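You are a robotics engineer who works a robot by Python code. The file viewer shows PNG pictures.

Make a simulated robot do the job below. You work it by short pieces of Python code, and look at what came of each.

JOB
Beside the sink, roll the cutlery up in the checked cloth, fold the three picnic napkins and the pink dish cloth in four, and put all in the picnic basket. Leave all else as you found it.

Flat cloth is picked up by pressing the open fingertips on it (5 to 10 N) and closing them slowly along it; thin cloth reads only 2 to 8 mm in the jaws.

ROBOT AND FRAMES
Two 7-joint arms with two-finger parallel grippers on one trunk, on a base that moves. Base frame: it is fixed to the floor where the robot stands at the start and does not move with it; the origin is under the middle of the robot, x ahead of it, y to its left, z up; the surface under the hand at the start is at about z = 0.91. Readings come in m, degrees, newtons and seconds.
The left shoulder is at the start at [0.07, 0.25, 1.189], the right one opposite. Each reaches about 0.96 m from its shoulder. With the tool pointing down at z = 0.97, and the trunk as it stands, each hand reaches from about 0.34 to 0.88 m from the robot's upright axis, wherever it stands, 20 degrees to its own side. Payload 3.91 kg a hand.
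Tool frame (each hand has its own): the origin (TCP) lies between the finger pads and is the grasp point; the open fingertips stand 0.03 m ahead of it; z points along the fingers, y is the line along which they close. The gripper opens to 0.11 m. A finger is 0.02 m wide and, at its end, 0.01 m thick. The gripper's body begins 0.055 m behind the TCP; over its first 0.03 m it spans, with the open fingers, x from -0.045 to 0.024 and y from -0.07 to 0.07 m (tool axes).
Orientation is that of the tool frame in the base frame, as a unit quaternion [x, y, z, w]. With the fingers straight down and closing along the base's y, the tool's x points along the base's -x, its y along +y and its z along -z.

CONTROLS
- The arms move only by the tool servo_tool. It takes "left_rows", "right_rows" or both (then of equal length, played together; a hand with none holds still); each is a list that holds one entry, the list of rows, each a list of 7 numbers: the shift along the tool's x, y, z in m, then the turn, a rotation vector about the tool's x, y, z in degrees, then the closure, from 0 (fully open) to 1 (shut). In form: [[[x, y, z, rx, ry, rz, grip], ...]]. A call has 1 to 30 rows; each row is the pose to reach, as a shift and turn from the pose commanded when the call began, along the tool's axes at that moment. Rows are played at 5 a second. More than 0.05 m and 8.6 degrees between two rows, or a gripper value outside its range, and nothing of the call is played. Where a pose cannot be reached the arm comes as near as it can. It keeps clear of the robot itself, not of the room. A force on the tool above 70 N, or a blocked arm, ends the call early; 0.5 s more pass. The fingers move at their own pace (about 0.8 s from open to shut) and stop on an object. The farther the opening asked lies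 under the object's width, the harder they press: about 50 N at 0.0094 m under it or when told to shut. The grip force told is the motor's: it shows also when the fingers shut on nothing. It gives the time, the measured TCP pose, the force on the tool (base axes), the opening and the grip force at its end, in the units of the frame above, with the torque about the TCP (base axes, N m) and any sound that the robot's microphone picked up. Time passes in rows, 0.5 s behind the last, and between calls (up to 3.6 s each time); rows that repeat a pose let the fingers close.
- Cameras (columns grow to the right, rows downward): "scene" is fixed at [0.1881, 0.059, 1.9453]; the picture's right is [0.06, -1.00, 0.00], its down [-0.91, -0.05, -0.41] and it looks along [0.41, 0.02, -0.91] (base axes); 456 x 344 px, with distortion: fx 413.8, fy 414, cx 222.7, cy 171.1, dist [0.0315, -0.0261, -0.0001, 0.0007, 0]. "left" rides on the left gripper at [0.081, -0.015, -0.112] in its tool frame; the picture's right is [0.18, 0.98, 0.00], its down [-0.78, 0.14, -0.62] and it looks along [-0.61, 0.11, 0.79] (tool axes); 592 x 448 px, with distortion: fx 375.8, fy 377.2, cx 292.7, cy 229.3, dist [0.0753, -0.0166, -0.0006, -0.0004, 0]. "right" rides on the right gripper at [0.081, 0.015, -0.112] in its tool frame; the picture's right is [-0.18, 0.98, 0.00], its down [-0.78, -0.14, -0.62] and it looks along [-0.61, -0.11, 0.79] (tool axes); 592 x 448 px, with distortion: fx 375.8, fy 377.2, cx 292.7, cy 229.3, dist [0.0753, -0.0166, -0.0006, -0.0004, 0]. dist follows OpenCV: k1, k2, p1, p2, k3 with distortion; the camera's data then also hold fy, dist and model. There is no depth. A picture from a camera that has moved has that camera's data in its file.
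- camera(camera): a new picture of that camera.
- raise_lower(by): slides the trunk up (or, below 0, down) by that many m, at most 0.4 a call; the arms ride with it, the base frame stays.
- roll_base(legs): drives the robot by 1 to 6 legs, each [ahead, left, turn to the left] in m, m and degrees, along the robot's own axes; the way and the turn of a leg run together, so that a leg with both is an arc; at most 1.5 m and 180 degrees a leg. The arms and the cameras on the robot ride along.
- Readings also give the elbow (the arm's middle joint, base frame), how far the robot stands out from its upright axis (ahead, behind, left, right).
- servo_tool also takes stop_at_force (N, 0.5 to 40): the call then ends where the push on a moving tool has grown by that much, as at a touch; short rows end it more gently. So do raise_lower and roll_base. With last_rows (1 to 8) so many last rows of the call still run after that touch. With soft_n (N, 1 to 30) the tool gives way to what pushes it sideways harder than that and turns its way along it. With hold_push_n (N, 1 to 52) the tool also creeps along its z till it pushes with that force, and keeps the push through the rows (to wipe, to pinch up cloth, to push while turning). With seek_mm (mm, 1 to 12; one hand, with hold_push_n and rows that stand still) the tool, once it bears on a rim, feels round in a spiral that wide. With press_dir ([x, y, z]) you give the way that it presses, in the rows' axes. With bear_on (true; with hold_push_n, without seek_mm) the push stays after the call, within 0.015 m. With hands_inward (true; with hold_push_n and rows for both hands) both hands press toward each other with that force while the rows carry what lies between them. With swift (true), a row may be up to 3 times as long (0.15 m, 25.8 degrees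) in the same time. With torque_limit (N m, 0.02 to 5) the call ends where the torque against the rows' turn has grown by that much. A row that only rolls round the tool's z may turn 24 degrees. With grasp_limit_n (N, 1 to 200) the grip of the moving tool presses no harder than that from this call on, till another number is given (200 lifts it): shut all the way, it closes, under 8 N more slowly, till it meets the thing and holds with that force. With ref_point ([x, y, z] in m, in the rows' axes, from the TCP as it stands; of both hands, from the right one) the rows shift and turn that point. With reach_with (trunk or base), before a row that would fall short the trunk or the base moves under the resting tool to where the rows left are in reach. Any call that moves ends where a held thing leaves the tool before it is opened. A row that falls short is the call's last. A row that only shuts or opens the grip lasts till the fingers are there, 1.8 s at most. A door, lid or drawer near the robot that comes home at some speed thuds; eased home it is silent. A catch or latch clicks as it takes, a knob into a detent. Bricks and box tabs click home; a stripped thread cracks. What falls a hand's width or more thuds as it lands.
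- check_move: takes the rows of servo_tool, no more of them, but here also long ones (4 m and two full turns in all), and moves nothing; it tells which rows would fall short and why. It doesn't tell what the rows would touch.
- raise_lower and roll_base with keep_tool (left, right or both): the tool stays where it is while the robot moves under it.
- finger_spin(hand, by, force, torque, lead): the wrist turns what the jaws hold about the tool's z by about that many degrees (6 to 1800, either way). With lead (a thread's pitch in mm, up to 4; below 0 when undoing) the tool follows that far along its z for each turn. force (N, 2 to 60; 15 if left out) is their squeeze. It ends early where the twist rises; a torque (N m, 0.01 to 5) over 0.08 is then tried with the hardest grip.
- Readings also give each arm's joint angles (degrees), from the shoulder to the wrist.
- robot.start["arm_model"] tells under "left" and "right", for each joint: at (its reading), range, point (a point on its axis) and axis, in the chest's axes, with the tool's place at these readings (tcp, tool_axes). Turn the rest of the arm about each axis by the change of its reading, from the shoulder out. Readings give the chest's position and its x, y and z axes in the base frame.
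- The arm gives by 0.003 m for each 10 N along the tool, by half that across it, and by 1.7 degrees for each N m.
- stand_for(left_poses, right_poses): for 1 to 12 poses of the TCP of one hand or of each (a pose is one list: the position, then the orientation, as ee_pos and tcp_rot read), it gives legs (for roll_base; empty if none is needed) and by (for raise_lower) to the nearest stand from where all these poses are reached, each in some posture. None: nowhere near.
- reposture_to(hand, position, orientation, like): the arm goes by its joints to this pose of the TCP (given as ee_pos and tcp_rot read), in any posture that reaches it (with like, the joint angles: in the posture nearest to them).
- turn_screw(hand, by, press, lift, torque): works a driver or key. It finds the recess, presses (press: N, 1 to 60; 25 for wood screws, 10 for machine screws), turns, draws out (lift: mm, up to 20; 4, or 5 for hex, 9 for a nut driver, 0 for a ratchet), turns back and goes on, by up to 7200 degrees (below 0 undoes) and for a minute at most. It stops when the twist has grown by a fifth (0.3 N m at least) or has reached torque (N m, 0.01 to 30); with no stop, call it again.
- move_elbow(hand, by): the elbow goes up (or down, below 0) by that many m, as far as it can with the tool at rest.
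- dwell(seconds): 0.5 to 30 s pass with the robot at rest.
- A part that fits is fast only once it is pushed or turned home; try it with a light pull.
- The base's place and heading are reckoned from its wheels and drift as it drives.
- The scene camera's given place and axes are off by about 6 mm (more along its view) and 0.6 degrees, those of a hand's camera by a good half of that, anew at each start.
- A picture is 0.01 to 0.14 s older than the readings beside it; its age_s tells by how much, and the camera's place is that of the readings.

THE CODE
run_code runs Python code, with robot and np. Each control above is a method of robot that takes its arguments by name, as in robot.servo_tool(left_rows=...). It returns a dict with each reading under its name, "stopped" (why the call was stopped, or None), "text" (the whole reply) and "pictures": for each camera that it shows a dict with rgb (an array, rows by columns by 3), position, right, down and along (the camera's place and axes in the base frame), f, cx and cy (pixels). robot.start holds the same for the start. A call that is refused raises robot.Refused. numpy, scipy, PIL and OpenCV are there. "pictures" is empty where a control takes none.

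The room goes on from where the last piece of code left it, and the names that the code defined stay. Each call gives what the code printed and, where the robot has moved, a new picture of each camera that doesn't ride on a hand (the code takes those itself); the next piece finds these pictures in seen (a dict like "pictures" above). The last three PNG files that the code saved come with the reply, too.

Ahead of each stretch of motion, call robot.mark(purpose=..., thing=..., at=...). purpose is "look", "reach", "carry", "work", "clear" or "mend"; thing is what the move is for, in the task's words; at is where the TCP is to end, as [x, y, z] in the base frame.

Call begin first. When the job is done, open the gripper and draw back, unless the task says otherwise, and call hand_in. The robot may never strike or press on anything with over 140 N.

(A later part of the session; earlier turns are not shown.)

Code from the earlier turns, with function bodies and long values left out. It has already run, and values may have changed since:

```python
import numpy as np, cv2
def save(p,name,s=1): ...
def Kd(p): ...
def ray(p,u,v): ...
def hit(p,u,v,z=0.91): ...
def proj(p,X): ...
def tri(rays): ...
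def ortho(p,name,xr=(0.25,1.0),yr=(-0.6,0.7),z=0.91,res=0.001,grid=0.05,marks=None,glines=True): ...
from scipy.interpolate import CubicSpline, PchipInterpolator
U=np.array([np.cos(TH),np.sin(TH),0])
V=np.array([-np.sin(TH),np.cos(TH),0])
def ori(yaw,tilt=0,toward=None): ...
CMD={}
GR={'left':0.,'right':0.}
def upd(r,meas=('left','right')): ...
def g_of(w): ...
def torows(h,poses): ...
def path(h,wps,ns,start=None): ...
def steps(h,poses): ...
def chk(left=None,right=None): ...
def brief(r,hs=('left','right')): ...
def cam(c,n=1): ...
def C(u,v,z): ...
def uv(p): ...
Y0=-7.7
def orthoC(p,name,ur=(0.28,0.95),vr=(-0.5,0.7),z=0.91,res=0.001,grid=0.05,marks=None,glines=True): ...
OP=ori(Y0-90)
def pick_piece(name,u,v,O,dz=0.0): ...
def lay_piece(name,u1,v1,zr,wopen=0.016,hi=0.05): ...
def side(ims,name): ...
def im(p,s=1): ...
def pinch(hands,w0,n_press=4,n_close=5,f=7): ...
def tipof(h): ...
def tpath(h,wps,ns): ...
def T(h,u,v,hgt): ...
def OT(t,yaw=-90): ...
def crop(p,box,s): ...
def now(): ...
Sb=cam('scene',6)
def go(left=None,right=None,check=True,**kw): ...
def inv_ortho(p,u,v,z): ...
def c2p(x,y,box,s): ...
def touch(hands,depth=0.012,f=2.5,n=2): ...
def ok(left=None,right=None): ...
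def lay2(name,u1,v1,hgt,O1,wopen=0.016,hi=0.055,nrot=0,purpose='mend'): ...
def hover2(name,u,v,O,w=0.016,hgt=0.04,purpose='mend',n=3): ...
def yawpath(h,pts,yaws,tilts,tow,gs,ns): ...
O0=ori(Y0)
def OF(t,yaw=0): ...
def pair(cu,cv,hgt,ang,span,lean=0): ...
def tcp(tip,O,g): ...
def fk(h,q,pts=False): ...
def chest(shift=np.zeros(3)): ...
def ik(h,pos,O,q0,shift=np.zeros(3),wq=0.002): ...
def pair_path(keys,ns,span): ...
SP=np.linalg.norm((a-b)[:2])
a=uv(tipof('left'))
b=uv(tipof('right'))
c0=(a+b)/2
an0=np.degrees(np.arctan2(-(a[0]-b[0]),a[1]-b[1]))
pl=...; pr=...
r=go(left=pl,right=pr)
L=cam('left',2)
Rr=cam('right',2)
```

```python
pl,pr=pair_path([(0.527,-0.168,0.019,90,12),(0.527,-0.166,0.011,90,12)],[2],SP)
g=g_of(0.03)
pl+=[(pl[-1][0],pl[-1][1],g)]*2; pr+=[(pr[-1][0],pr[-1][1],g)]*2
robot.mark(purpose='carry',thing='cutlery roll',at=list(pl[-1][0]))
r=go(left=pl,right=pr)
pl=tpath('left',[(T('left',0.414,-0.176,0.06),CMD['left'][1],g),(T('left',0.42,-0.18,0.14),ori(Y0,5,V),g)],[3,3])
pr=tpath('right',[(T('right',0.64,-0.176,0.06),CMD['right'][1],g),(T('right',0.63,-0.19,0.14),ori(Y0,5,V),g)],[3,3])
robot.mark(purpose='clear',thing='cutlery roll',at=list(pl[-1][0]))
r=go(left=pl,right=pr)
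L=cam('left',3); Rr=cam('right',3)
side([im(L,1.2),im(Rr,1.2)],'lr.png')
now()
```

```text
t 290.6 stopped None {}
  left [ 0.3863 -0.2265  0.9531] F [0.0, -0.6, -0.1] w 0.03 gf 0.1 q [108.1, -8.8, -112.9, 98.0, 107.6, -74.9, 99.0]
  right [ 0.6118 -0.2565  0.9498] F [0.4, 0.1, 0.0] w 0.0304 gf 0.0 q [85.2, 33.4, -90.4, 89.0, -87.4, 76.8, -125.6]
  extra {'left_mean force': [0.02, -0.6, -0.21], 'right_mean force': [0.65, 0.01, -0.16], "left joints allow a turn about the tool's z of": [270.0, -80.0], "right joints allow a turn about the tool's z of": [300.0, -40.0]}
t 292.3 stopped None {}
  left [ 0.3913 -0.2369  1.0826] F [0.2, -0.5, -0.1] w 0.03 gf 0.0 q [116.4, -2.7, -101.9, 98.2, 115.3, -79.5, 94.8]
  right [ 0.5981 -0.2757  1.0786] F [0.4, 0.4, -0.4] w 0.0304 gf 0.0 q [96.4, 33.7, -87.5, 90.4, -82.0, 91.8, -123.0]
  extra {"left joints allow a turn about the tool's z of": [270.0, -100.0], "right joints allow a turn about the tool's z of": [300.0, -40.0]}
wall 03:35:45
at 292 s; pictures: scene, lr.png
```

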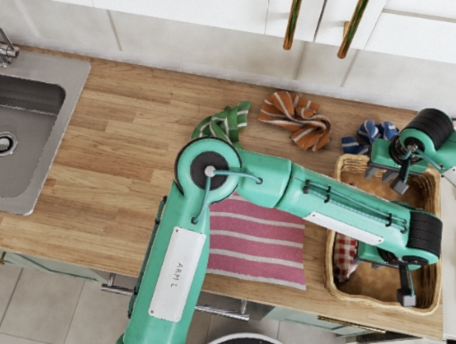

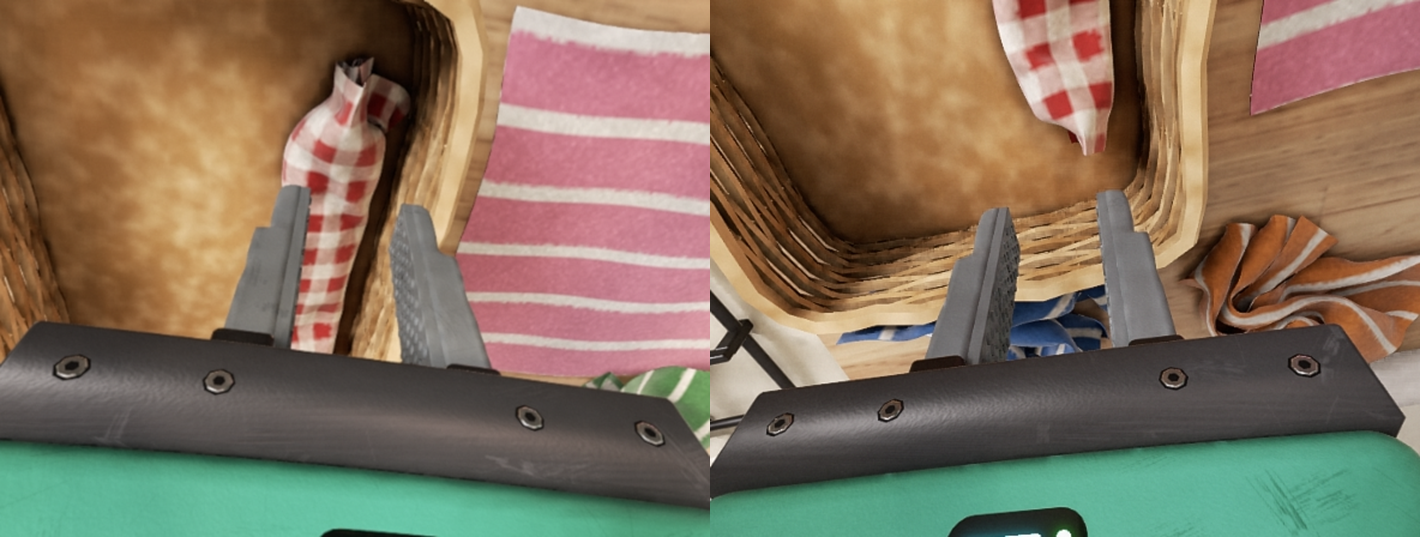

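```python
OPk=ori(Y0-90+3.5); g=g_of(0.03)
pl=tpath('left',[(T('left',0.45,0.0,0.15),ori(Y0-40),g),(T('left',0.495,0.205,0.06),OPk,g)],[7,8])
pr=tpath('right',[(T('right',0.60,-0.15,0.155),ori(Y0-40),g),(T('right',0.535,-0.06,0.13),ori(Y0-70),g),(T('right',0.511,-0.035,0.06),OPk,g)],[7,4,4])
robot.mark(purpose='reach',thing='pink dish cloth',at=list(T('left',0.495,0.205,0.03)))
r=go(left=pl,right=pr)
L=cam('left',2); Rr=cam('right',2)
side([im(L),im(Rr)],'lr.png')
side([orthoC(L,None,ur=(0.33,0.70),vr=(0.05,0.30),z=0.914,res=0.0005,grid=0.02),orthoC(Rr,None,ur=(0.33,0.70),vr=(-0.14,0.06),z=0.910,res=0.0005,grid=0.02)],'olr.png')
Sx=cam('scene',3); orthoC(Sx,'o.png')
now()
```

```text
t 296.4 stopped None {}
  left [0.5181 0.1371 1.0028] F [0.3, -0.6, -0.1] w 0.03 gf 0.1 q [103.6, 56.0, -105.7, 119.9, 94.3, -82.4, -23.5]
  right [ 0.5022 -0.103   0.9987] F [0.6, 0.1, 0.0] w 0.0304 gf 0.1 q [96.4, 17.3, -97.3, 102.7, -85.5, 83.5, -9.3]
  extra {"left joints allow a turn about the tool's z of": [140.0, -190.0], "right joints allow a turn about the tool's z of": [180.0, -160.0]}
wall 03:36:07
at 296 s; pictures: scene, lr.png, olr.png, o.png
```

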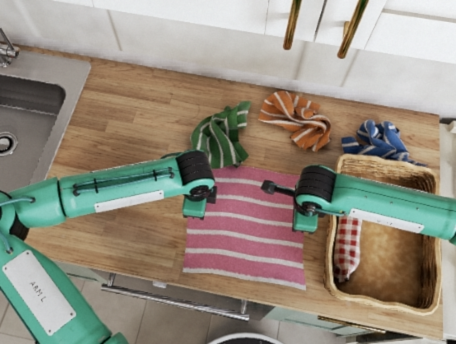

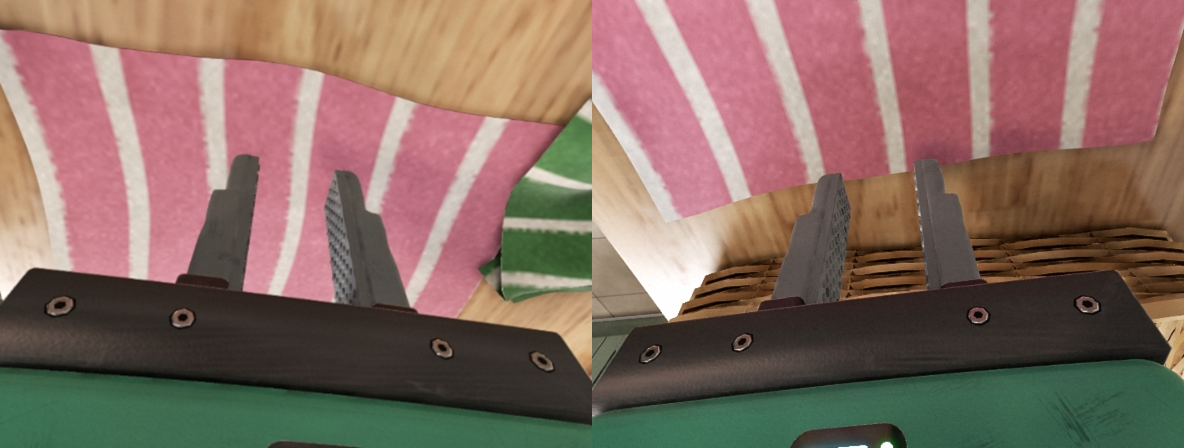

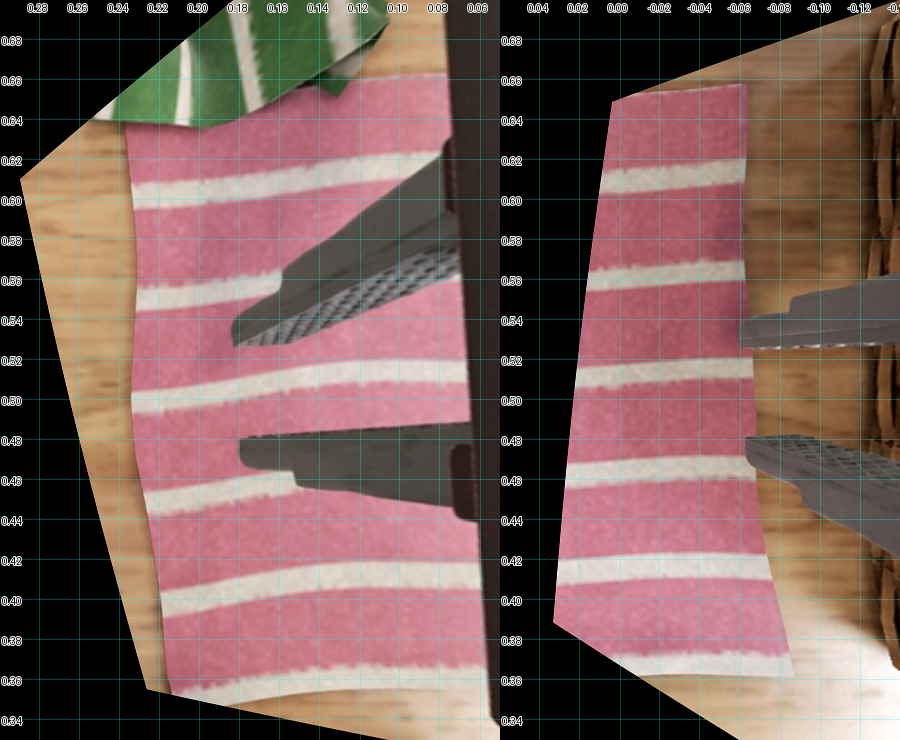

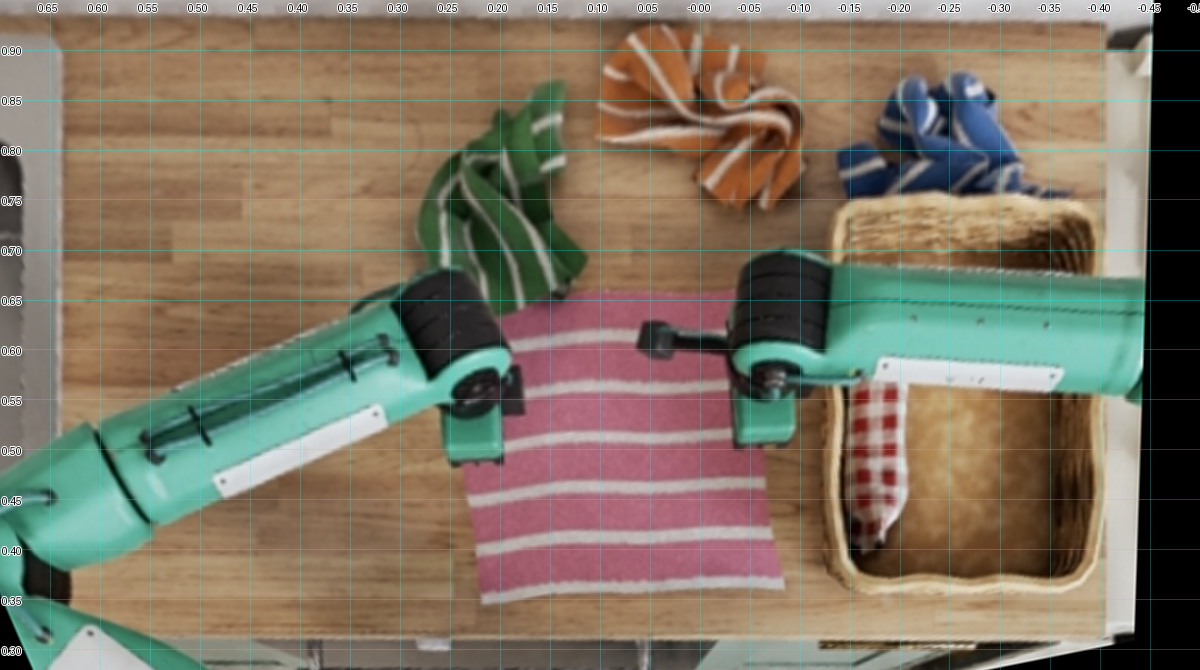

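```python
g=g_of(0.036)
pl=tpath('left',[(T('left',0.494,0.207,0.02),OPk,g),(T('left',0.494,0.207,0.001),OPk,g)],[2,3])
pr=tpath('right',[(T('right',0.512,-0.04,0.02),OPk,g),(T('right',0.512,-0.04,0.003),OPk,g)],[2,3])
r=go(left=pl,right=pr)
robot.mark(purpose='work',thing='pink dish cloth',at=list(pl[-1][0]))
r=pinch(['left','right'],0.036,n_press=2,n_close=2,f=7)
La=cam('left',1); Ra=cam('right',1)
side([im(La),im(Ra)],'lr0.png')
if min(r['left_grip_width'],r['right_grip_width'])>0.001:
    pl=tpath('left',[(T('left',0.494,0.207,0.03),OPk,1),(T('left',0.47,0.207,0.11),OPk,1),(T('left',0.425,0.207,0.175),OPk,1)],[3,4,4])
    pr=tpath('right',[(T('right',0.512,-0.04,0.031),OPk,1),(T('right',0.482,-0.04,0.111),OPk,1),(T('right',0.425,-0.04,0.176),OP,1)],[3,4,4])
    pl=[(p,O2,g_) for (p,_,g_),(_,O2,_) in zip(pl,pr)]
    robot.mark(purpose='work',thing='pink dish cloth',at=list(pl[-1][0]))
    r=go(left=pl,right=pr)
    L=cam('left',2); Rr=cam('right',2)
    side([im(L),im(Rr)],'lr.png')
    crop(cam('scene',3),(140,130,340,320),5).save('s.png')
now()
```

```text
t 297.7 stopped None {}
  left [0.5175 0.1384 0.9436] F [0.0, -0.8, 0.3] w 0.036 gf 0.1 q [97.3, 55.7, -107.9, 119.2, 87.8, -77.5, -22.8]
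  right [ 0.5031 -0.1074  0.9417] F [0.6, 0.1, -0.3] w 0.0364 gf 0.1 q [91.8, 17.3, -100.6, 102.2, -90.6, 79.9, -8.9]
  extra {"left joints allow a turn about the tool's z of": [140.0, -190.0], "right joints allow a turn about the tool's z of": [180.0, -160.0]}
t 299.7 stopped None {}
  left [0.5167 0.1388 0.9435] F [-0.2, -1.1, 7.5] w 0.0046 gf 33.3 q [97.1, 55.9, -107.8, 119.4, 87.5, -77.2, -22.9]
  right [ 0.5029 -0.1074  0.9391] F [0.9, 1.1, 6.5] w 0.0024 gf 30.1 q [91.5, 17.2, -100.7, 102.0, -90.8, 79.7, -9.1]
  extra {'left_mean force': [-0.08, -0.63, 6.78], 'right_mean force': [0.64, 0.47, 5.89], "left joints allow a turn about the tool's z of": [140.0, -190.0], "right joints allow a turn about the tool's z of": [180.0, -160.0]}
t 303.1 stopped None {}
  left [0.4486 0.1475 1.1155] F [0.0, -1.7, -0.3] w 0.0022 gf 22.4 q [113.8, 60.7, -96.2, 128.7, 108.1, -94.3, -21.7]
  right [ 0.4135 -0.0977  1.1111] F [0.6, 1.3, -0.7] w 0.0024 gf 30.6 q [106.2, 19.3, -88.3, 115.0, -73.7, 89.7, 5.5]
  extra {"left joints allow a turn about the tool's z of": [150.0, -200.0], "right joints allow a turn about the tool's z of": [220.0, -180.0]}
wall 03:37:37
at 304 s; pictures: scene, lr0.png, lr.png, s.png
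```

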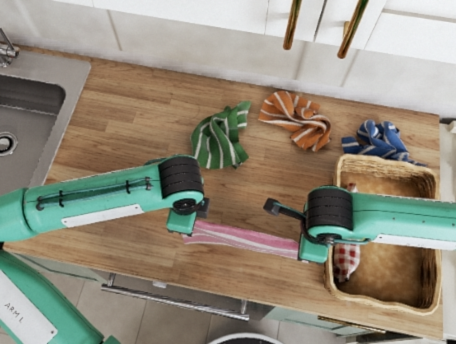

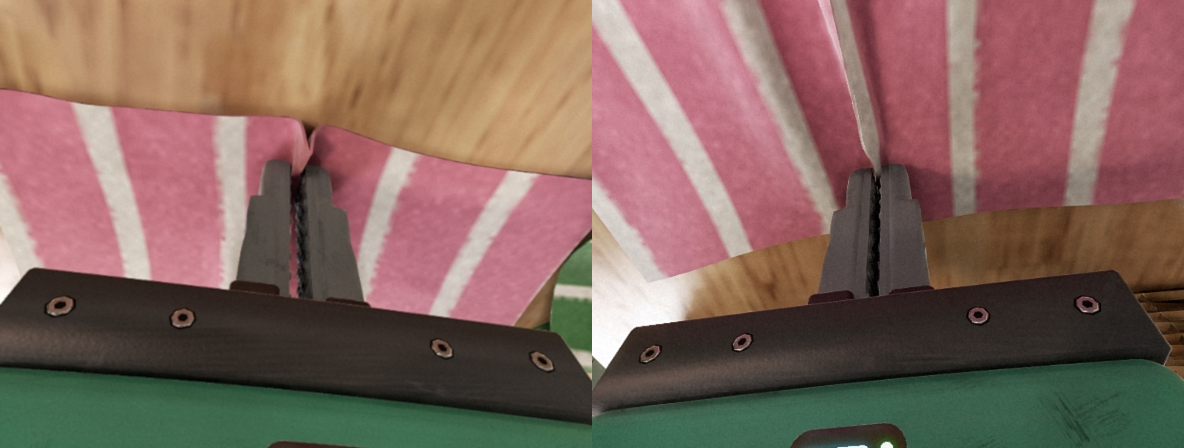

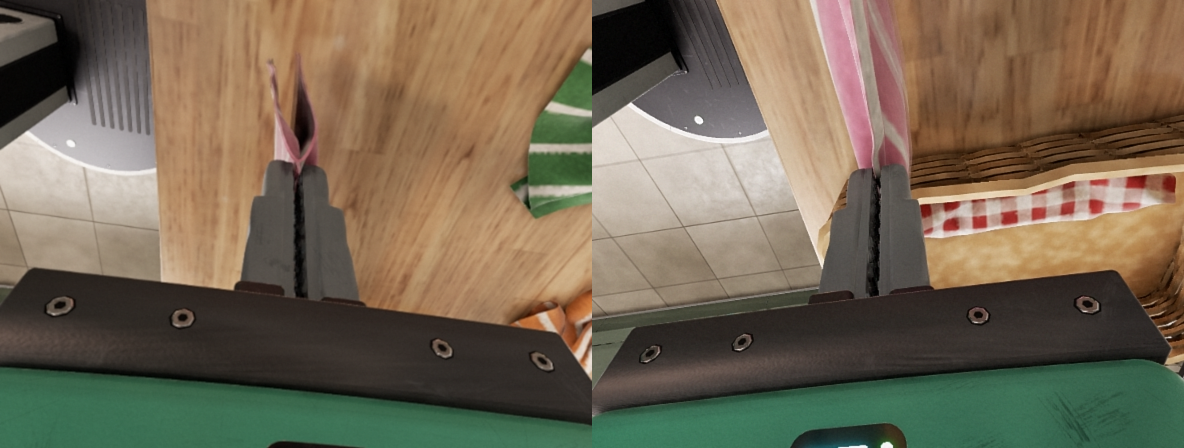

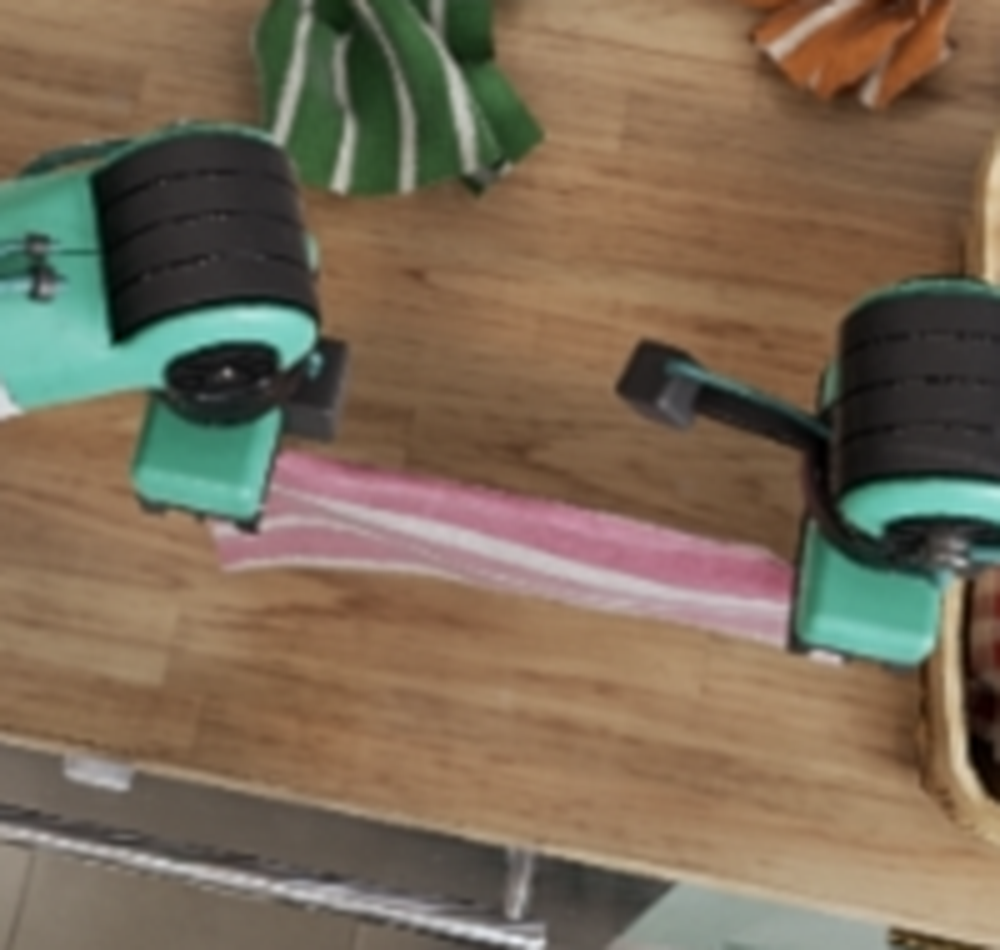

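```python
prof=[(0.424,0.155,0),(0.445,0.127,-2),(0.515,0.066,-10),(0.575,0.02,-18),(0.595,0.006,-20)]
ns=[2,2,5,4,3]
pl=tpath('left',[(T('left',u,0.207,hh),OT(t),1) for u,hh,t in prof],ns)
pr=tpath('right',[(T('right',u,-0.04,hh+0.001),OT(t),1) for u,hh,t in prof],ns)
robot.mark(purpose='work',thing='pink dish cloth',at=list(pl[-1][0]))
r=go(left=pl,right=pr)
L=cam('left',2); Rr=cam('right',2)
side([im(L),im(Rr)],'lr.png')
orthoC(cam('scene',3),'o.png',ur=(0.35,0.7),vr=(-0.15,0.32),z=0.914,res=0.0005)
now()
```

```text
t 308.7 stopped None {}
  left [0.6255 0.1232 0.9448] F [-4.2, -1.9, 3.7] w 0.0022 gf 22.4 q [93.5, 39.7, -104.9, 84.0, 107.7, -92.6, -47.4]
  right [ 0.5944 -0.1216  0.9402] F [1.0, 1.5, 0.0] w 0.0024 gf 30.5 q [87.1, 9.8, -95.9, 69.7, -73.6, 93.0, -31.1]
  extra {"left joints allow a turn about the tool's z of": [120.0, -230.0], "right joints allow a turn about the tool's z of": [220.0, -140.0]}
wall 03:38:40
at 309 s; pictures: scene, lr.png, o.png
```

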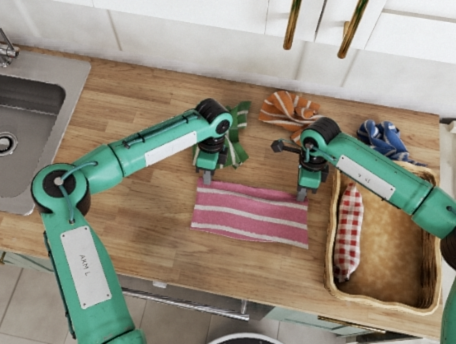

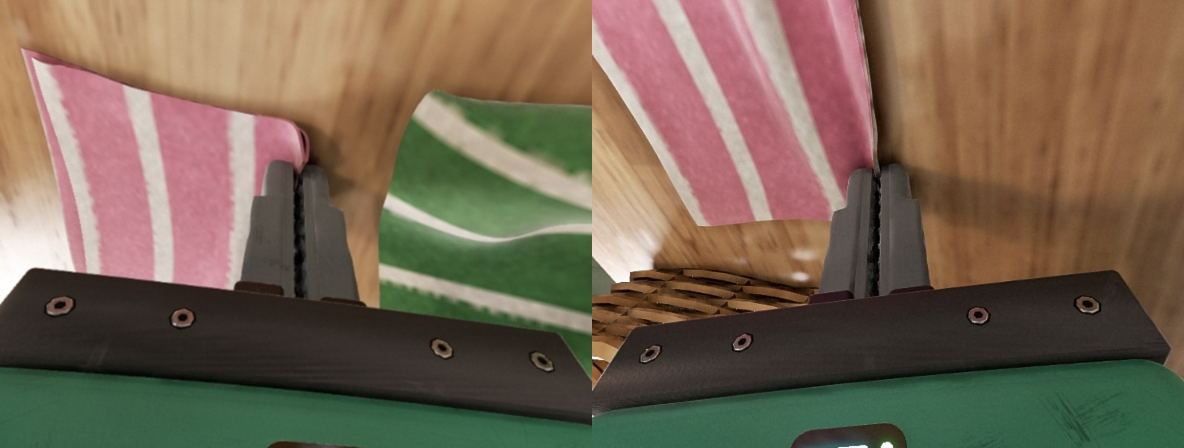

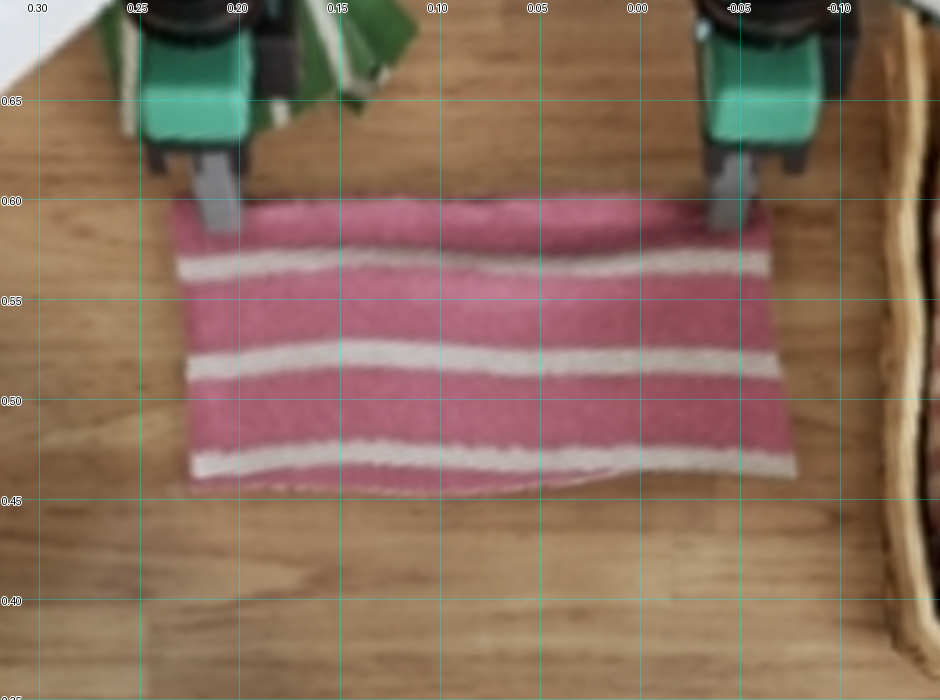

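```python
g=g_of(0.02)
pl=tpath('left',[(T('left',0.595,0.207,0.009),OT(-20),g),(T('left',0.607,0.21,0.04),OT(-15),g),(T('left',0.61,0.27,0.11),ori(Y0-90),g_of(0.04)),(T('left',0.62,0.33,0.15),ori(Y0-90),g_of(0.06))],[2,2,5,6])
pr=tpath('right',[(T('right',0.595,-0.04,0.008),OT(-20),g),(T('right',0.607,-0.04,0.04),ori(Y0-86,-15,U),g),(T('right',0.57,0.02,0.075),ori(Y0-47,-7,U),g_of(0.04)),(T('right',0.535,0.079,0.055),O0,g_of(0.04))],[2,2,5,6])
robot.mark(purpose='reach',thing='pink dish cloth',at=list(T('right',0.535,0.079,0.03)))
r=go(left=pl,right=pr)
L=cam('left',2); Rr=cam('right',2)
side([im(L),im(Rr)],'lr.png')
orthoC(Rr,'or.png',ur=(0.42,0.66),vr=(-0.12,0.28),z=0.911,res=0.0004,grid=0.02)
now()
```

```text
t 313.7 stopped None {}
  left [0.6588 0.2423 1.0897] F [0.4, -0.8, -0.2] w 0.0602 gf 0.0 q [107.2, 55.9, -100.6, 91.1, 99.4, -93.7, -55.2]
  right [0.5401 0.0052 0.9902] F [0.4, 0.4, -0.3] w 0.0396 gf 0.1 q [91.6, 1.3, -92.7, 85.1, -88.6, 87.3, -96.7]
  extra {"left joints allow a turn about the tool's z of": [110.0, -230.0], "right joints allow a turn about the tool's z of": [270.0, -70.0]}
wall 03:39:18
at 314 s; pictures: scene, lr.png, or.png
```

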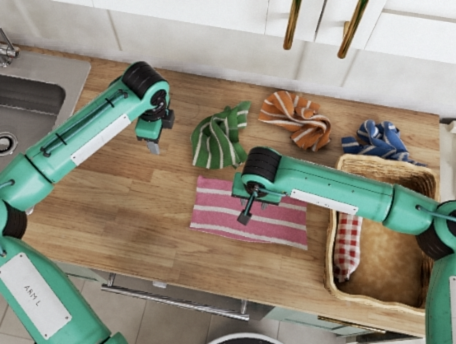

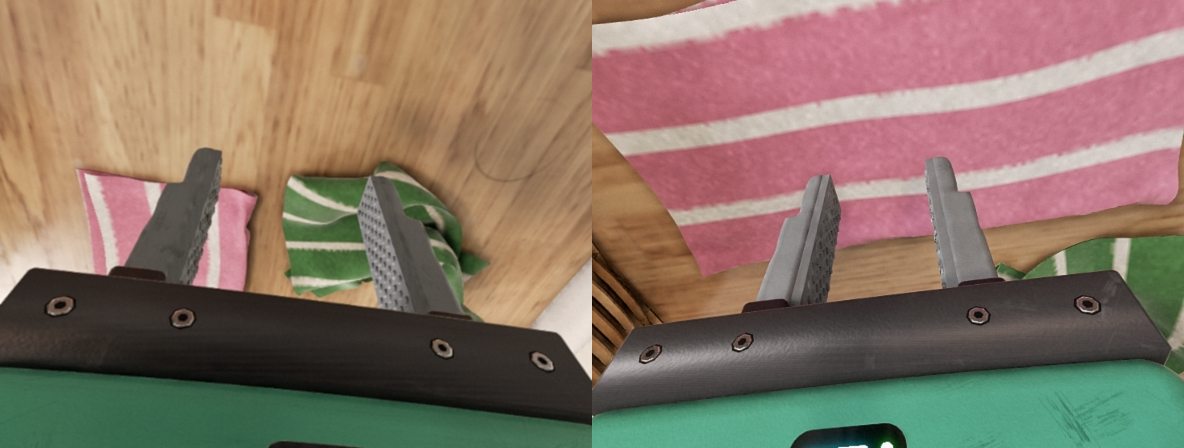

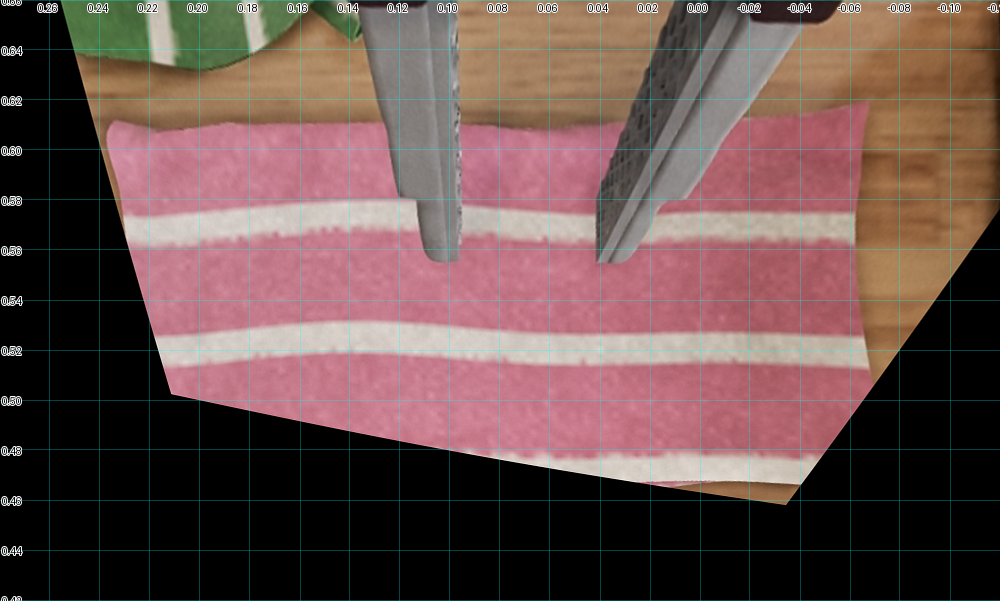

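```python
g=g_of(0.042)
pr=tpath('right',[(T('right',0.537,0.083,0.02),O0,g),(T('right',0.537,0.083,0.003),O0,g)],[2,3])
r=go(right=pr)
robot.mark(purpose='work',thing='pink dish cloth',at=list(pr[-1][0]))
r=pinch(['right'],0.042,n_press=2,n_close=2,f=8)
Ra=cam('right',1)
pr=tpath('right',[(T('right',0.537,0.083,0.05),O0,1)],[4])
r=go(right=pr)
Rr=cam('right',2); L=cam('left',2)
side([im(Ra),im(Rr),im(L)],'lr.png')
crop(cam('scene',3),(150,130,340,290),5).save('s.png')
now()
```

```text
t 315.2 stopped None {}
  right [0.5425 0.0092 0.9396] F [0.8, 0.3, 4.7] w 0.0396 gf 0.6 q [87.7, 0.3, -95.7, 83.3, -91.9, 83.9, -97.2]
  extra {"right joints allow a turn about the tool's z of": [270.0, -70.0]}
t 322.0 stopped None {}
  right [0.5428 0.0094 0.9395] F [1.7, -0.1, 9.0] w 0.0036 gf 15.9 q [87.7, 0.3, -95.7, 83.2, -92.0, 83.8, -97.2]
  extra {'left_mean force': [0.16, -0.6, -0.23], 'right_mean force': [0.71, 0.01, 7.81], "right joints allow a turn about the tool's z of": [270.0, -70.0]}
t 323.2 stopped None {}
  right [0.5431 0.0106 0.9845] F [0.7, 0.4, -0.4] w 0.0034 gf 15.3 q [91.0, 0.4, -93.0, 83.7, -88.9, 87.1, -97.1]
  extra {"right joints allow a turn about the tool's z of": [270.0, -70.0]}
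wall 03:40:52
at 323 s; pictures: scene, lr.png, s.png
```

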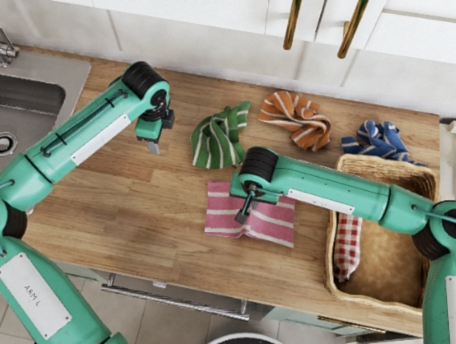

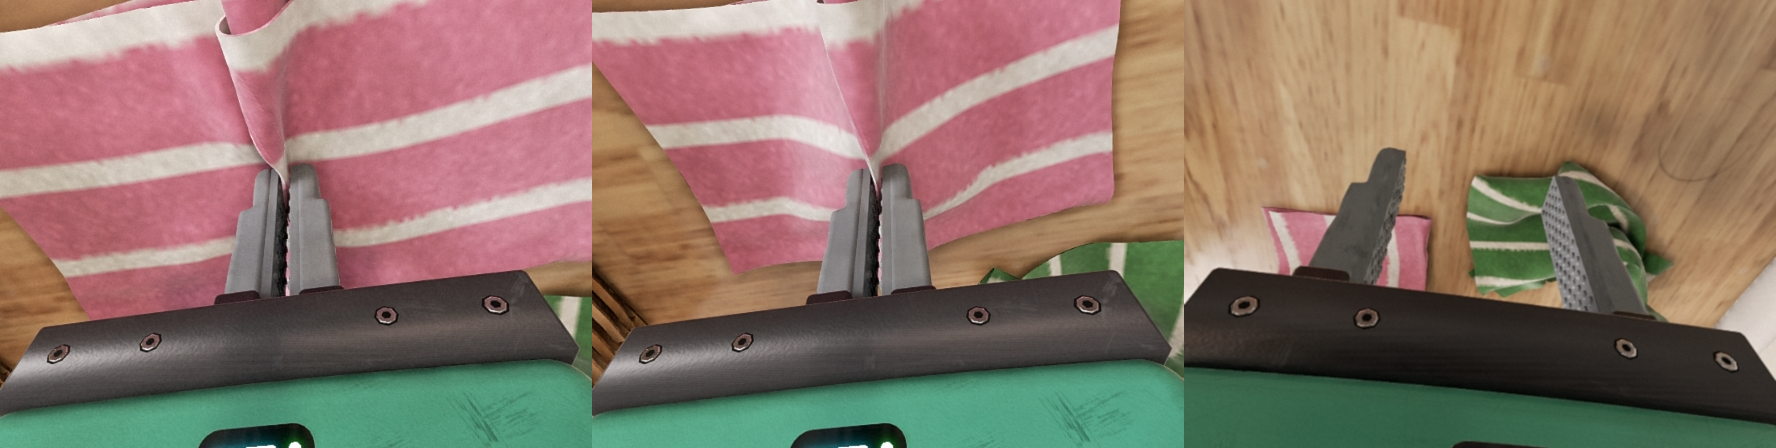

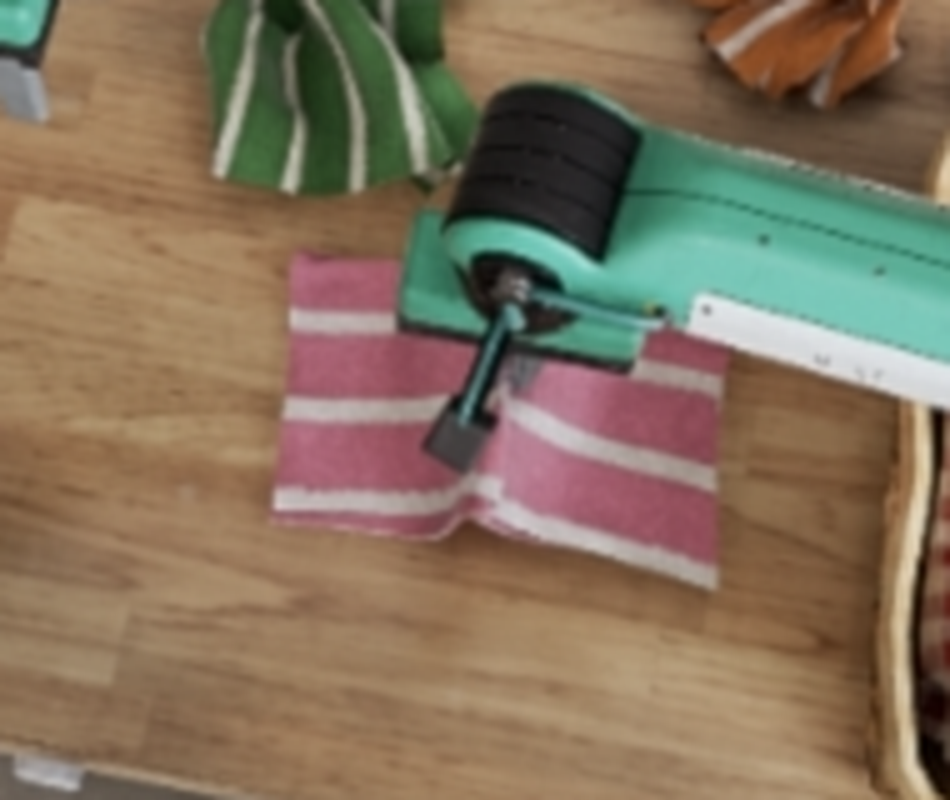

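```python
pr=tpath('right',[(T('right',0.535,0.083,0.13),O0,1),(T('right',0.50,0.05,0.20),ori(Y0-25),1),(T('right',0.45,-0.01,0.24),ori(Y0-60),1)],[5,5,5])
robot.mark(purpose='carry',thing='pink dish cloth',at=list(C(0.52,-0.272,0.96)))
r=go(right=pr)
Rr=cam('right',2)
Sx=cam('scene',3)
side([im(Rr,1.5),crop(Sx,(180,130,360,290),4.2)],'lr.png')
now()
```

```text
t 326.7 stopped None {}
  right [ 0.4442 -0.071   1.1746] F [0.7, 0.4, -0.4] w 0.0034 gf 15.1 q [108.8, 14.3, -83.1, 104.0, -69.4, 96.3, -28.4]
  extra {"right joints allow a turn about the tool's z of": [260.0, -140.0]}
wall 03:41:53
at 328 s; pictures: scene, lr.png
```

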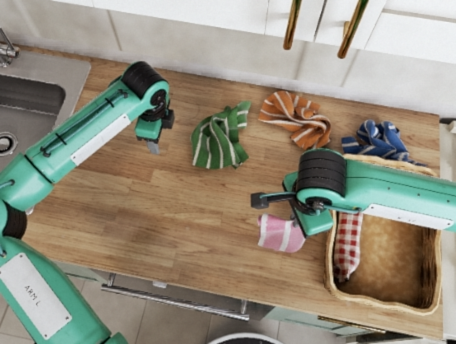

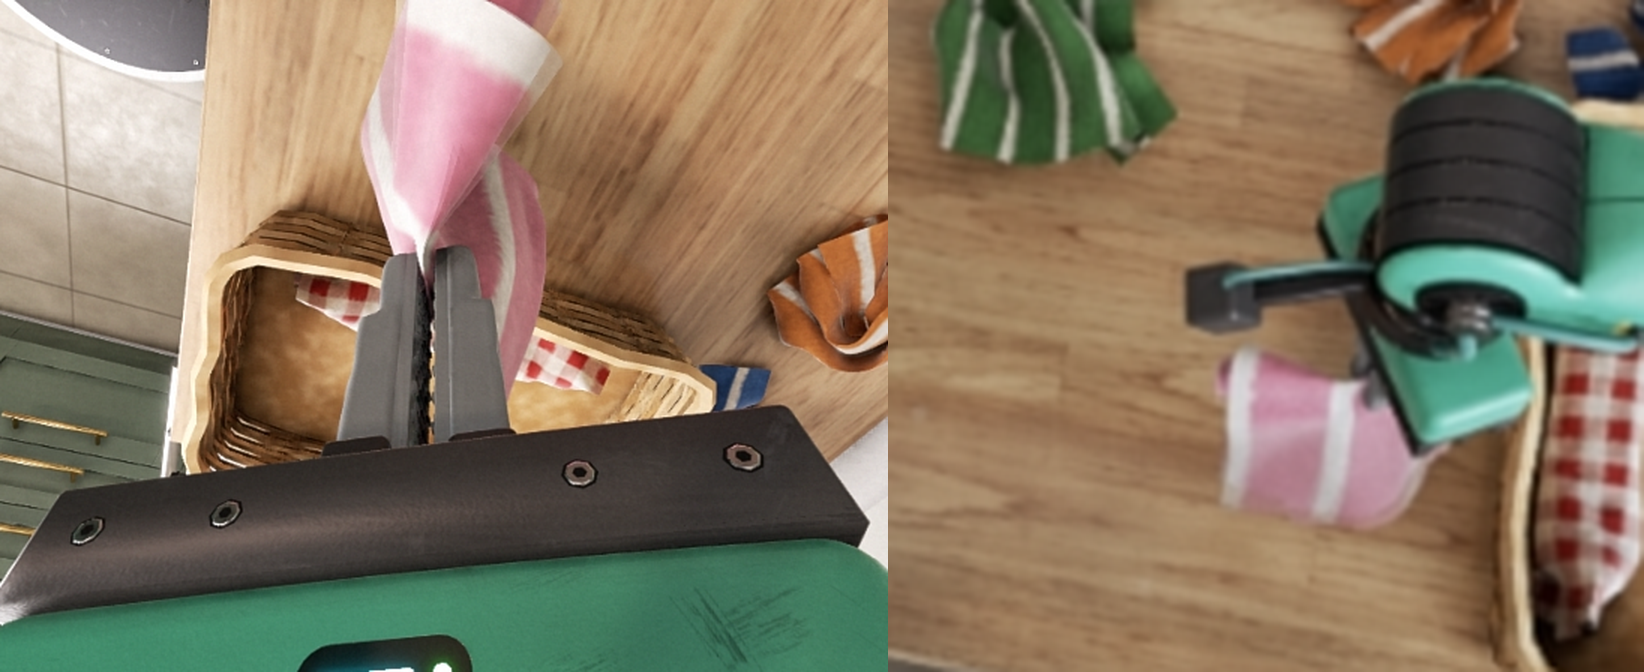

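```python
h='right'; vb=-0.267
pr=tpath(h,[(T(h,0.43,-0.13,0.255),ori(Y0-85),1),(T(h,0.425,vb+0.012,0.245),OP,1),(T(h,0.423,vb,0.19),OP,1),(T(h,0.432,vb,0.158),OP,1),(T(h,0.47,vb,0.13),OP,1),(T(h,0.555,vb,0.075),OT(2),1),(T(h,0.625,vb,0.032),OT(6),1),(T(h,0.65,vb,0.018),OT(8),1)],[5,6,3,2,2,5,4,3])
robot.mark(purpose='carry',thing='pink dish cloth',at=list(pr[-1][0]))
r=go(right=pr)
Rr=cam('right',2)
Sx=cam('scene',3)
side([im(Rr,1.5),crop(Sx,(310,140,456,320),3.7)],'lr.png')
now()
```

```text
t 334.1 stopped None {}
  right [ 0.6046 -0.3516  0.951 ] F [-0.1, 0.1, -0.2] w 0.0034 gf 14.8 q [88.9, 41.6, -95.5, 94.7, -97.9, 78.8, -36.2]
  extra {"right joints allow a turn about the tool's z of": [210.0, -130.0]}
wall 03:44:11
at 334 s; pictures: scene, lr.png
```

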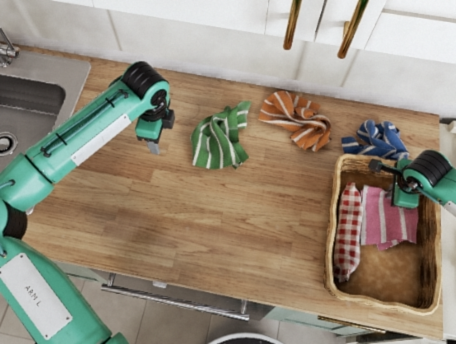

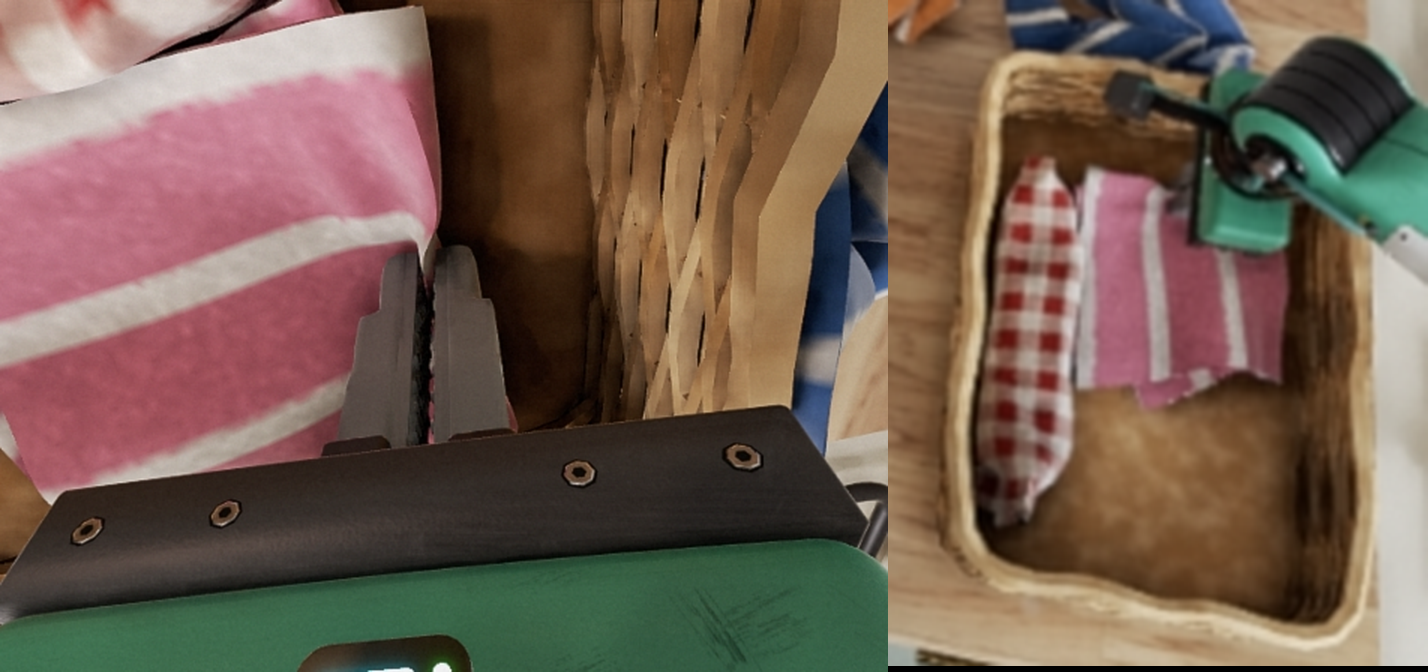

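```python
Sx=cam('scene',8); Rr=cam('right',3)
side([orthoC(Sx,None,ur=(0.45,0.70),vr=(-0.37,-0.13),z=0.923,res=0.0003,grid=0.02,glines=False),orthoC(Rr,None,ur=(0.45,0.70),vr=(-0.37,-0.13),z=0.922,res=0.0003,grid=0.02,glines=False)],'o.png')
```

```text
at 334 s; pictures: o.png
```

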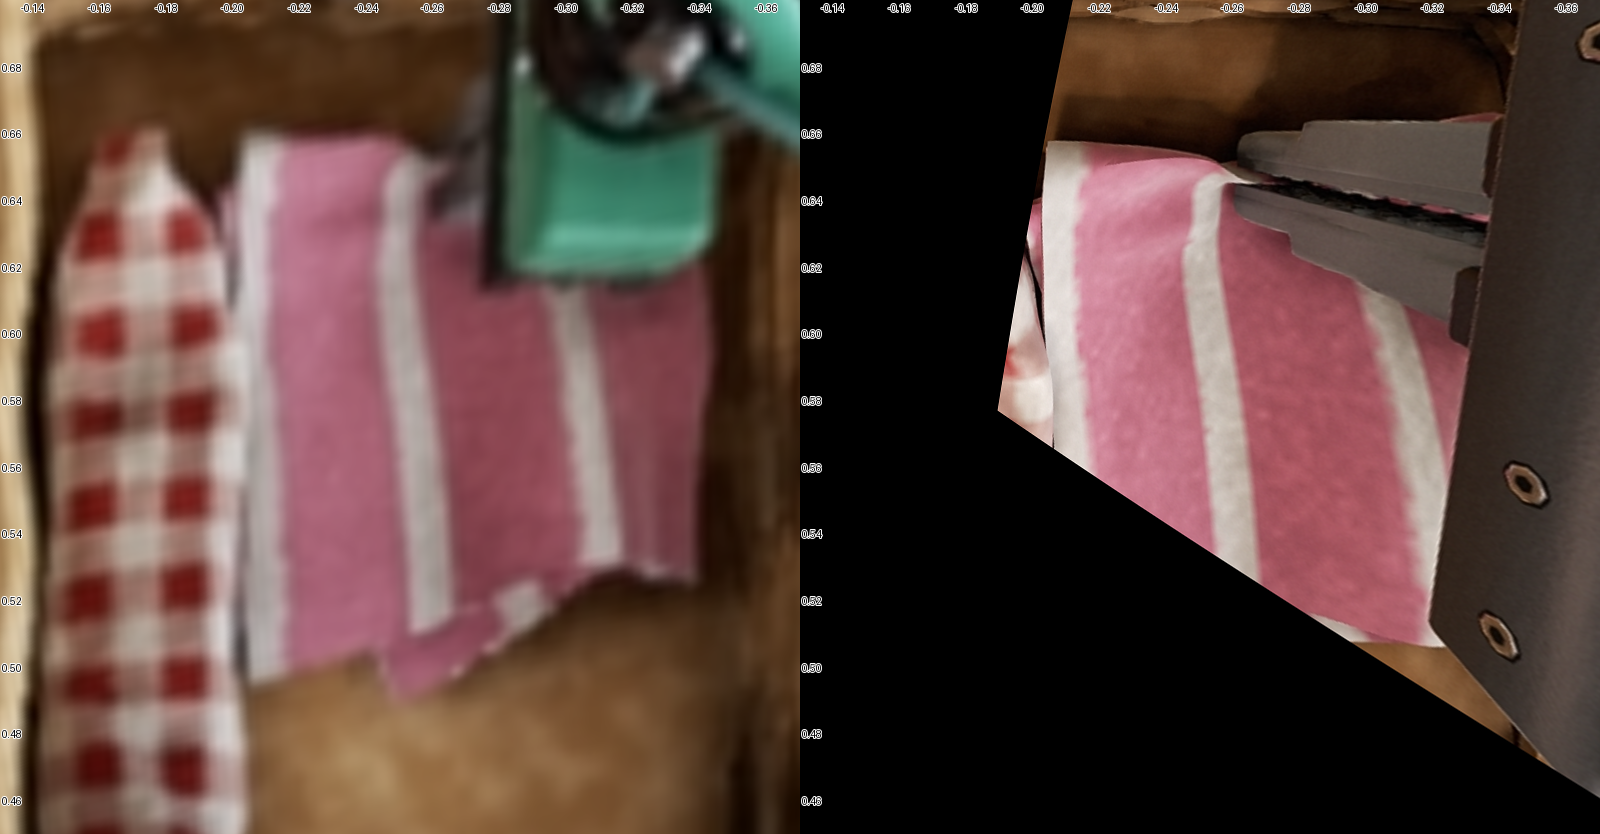

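```python
h='right'
pr=tpath(h,[(T(h,0.60,vb,0.08),OT(4),1),(T(h,0.52,vb+0.005,0.19),OP,1),(T(h,0.48,-0.22,0.255),ori(Y0-80),1),(T(h,0.48,-0.08,0.255),ori(Y0-40),1),(T(h,0.53,0.05,0.22),OF(-6,-6),1),(T(h,0.535,0.07,0.195),OF(-10),1)],[4,5,4,6,6,4])
h='left'
pl=tpath(h,[(tipof(h),CMD[h][1],GR[h]),(T(h,0.47,0.24,0.19),OF(20,-40),g_of(0.06)),(T(h,0.415,0.085,0.215),OF(38),g_of(0.07))],[11,9,9])
print(steps('left',pl),steps('right',pr),ok(pl,pr))
robot.mark(purpose='mend',thing='pink dish cloth',at=list(pr[-1][0]))
r=go(left=pl,right=pr)
robot.dwell(seconds=1.0)
L=cam('left',1); Rr=cam('right',1)
side([im(L,1.2),im(Rr,1.2)],'lr.png')
now()
```

```text
(np.float64(0.027829642795695914), np.float64(5.956879359677182)) (np.float64(0.029322448267630873), np.float64(6.666666666666676)) (False, 'left hand would fall short: row 26, 27, 28, 29 (row 26: joint 4 at its end (1 is at the shoulder); short by 0.018 m and 4.0 degrees; the last pose is in reach with the trunk moved by -0.05 m; with reach_with the robot looks for a place from which the rows are in reach)')
Traceback (most recent call last):
  File "code83", line 8, in <module>
    r=go(left=pl,right=pr)
  File "code26", line 10, in go
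    if 'every row is in reach' not in c['text']: raise RuntimeError('NOT MOVED: '+c['text'])
                                                 ^^^^^^^^^^^^^^^^^^^^^^^^^^^^^^^^^^^^^^^^^^^
RuntimeError: NOT MOVED: left hand would fall short: row 26, 27, 28, 29 (row 26: joint 4 at its end (1 is at the shoulder); short by 0.018 m and 4.0 degrees; the last pose is in reach with the trunk moved by -0.05 m; with reach_with the robot looks for a place from which the rows are in reach)
at 334 s; pictures: scene
```

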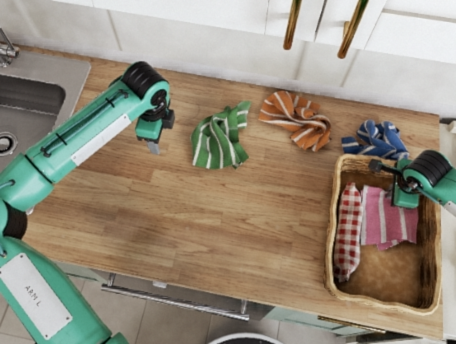

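```python
h='right'
pr=tpath(h,[(T(h,0.60,vb,0.08),OT(4),1),(T(h,0.52,vb+0.005,0.19),OP,1),(T(h,0.485,-0.22,0.255),ori(Y0-80),1),(T(h,0.49,-0.09,0.25),ori(Y0-40),1),(T(h,0.55,0.01,0.21),OF(-6,-6),1),(T(h,0.565,0.025,0.19),OF(-10),1)],[4,5,4,6,6,4])
h='left'
pl=tpath(h,[(tipof(h),CMD[h][1],GR[h]),(T(h,0.50,0.22,0.19),OF(18,-40),g_of(0.06)),(T(h,0.455,0.03,0.205),OF(36),g_of(0.07))],[11,9,9])
print(steps('left',pl),steps('right',pr),ok(pl,pr))
robot.mark(purpose='mend',thing='pink dish cloth',at=list(pr[-1][0]))
r=go(left=pl,right=pr)
L=cam('left',1); Rr=cam('right',1)
side([im(L,1.2),im(Rr,1.2)],'lr.png')
now()
```

```text
(np.float64(0.025656563250941122), np.float64(5.882743040778341)) (np.float64(0.0294777702973014), np.float64(6.666666666666676)) (True, 'every row is in reach')
t 341.0 stopped None {}
  left [ 0.4384 -0.0306  1.138 ] F [0.1, -0.5, 0.0] w 0.0702 gf 0.1 q [117.5, 30.7, -94.8, 136.2, 78.6, -89.4, 105.9]
  right [ 0.5687 -0.0522  1.1237] F [0.4, 0.1, -0.7] w 0.0034 gf 15.2 q [99.1, 5.1, -83.9, 75.6, -73.5, 101.7, -107.3]
  extra {"left joints allow a turn about the tool's z of": [280.0, -70.0], "right joints allow a turn about the tool's z of": [310.0, -60.0]}
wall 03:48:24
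at 341 s; pictures: scene, lr.png
```

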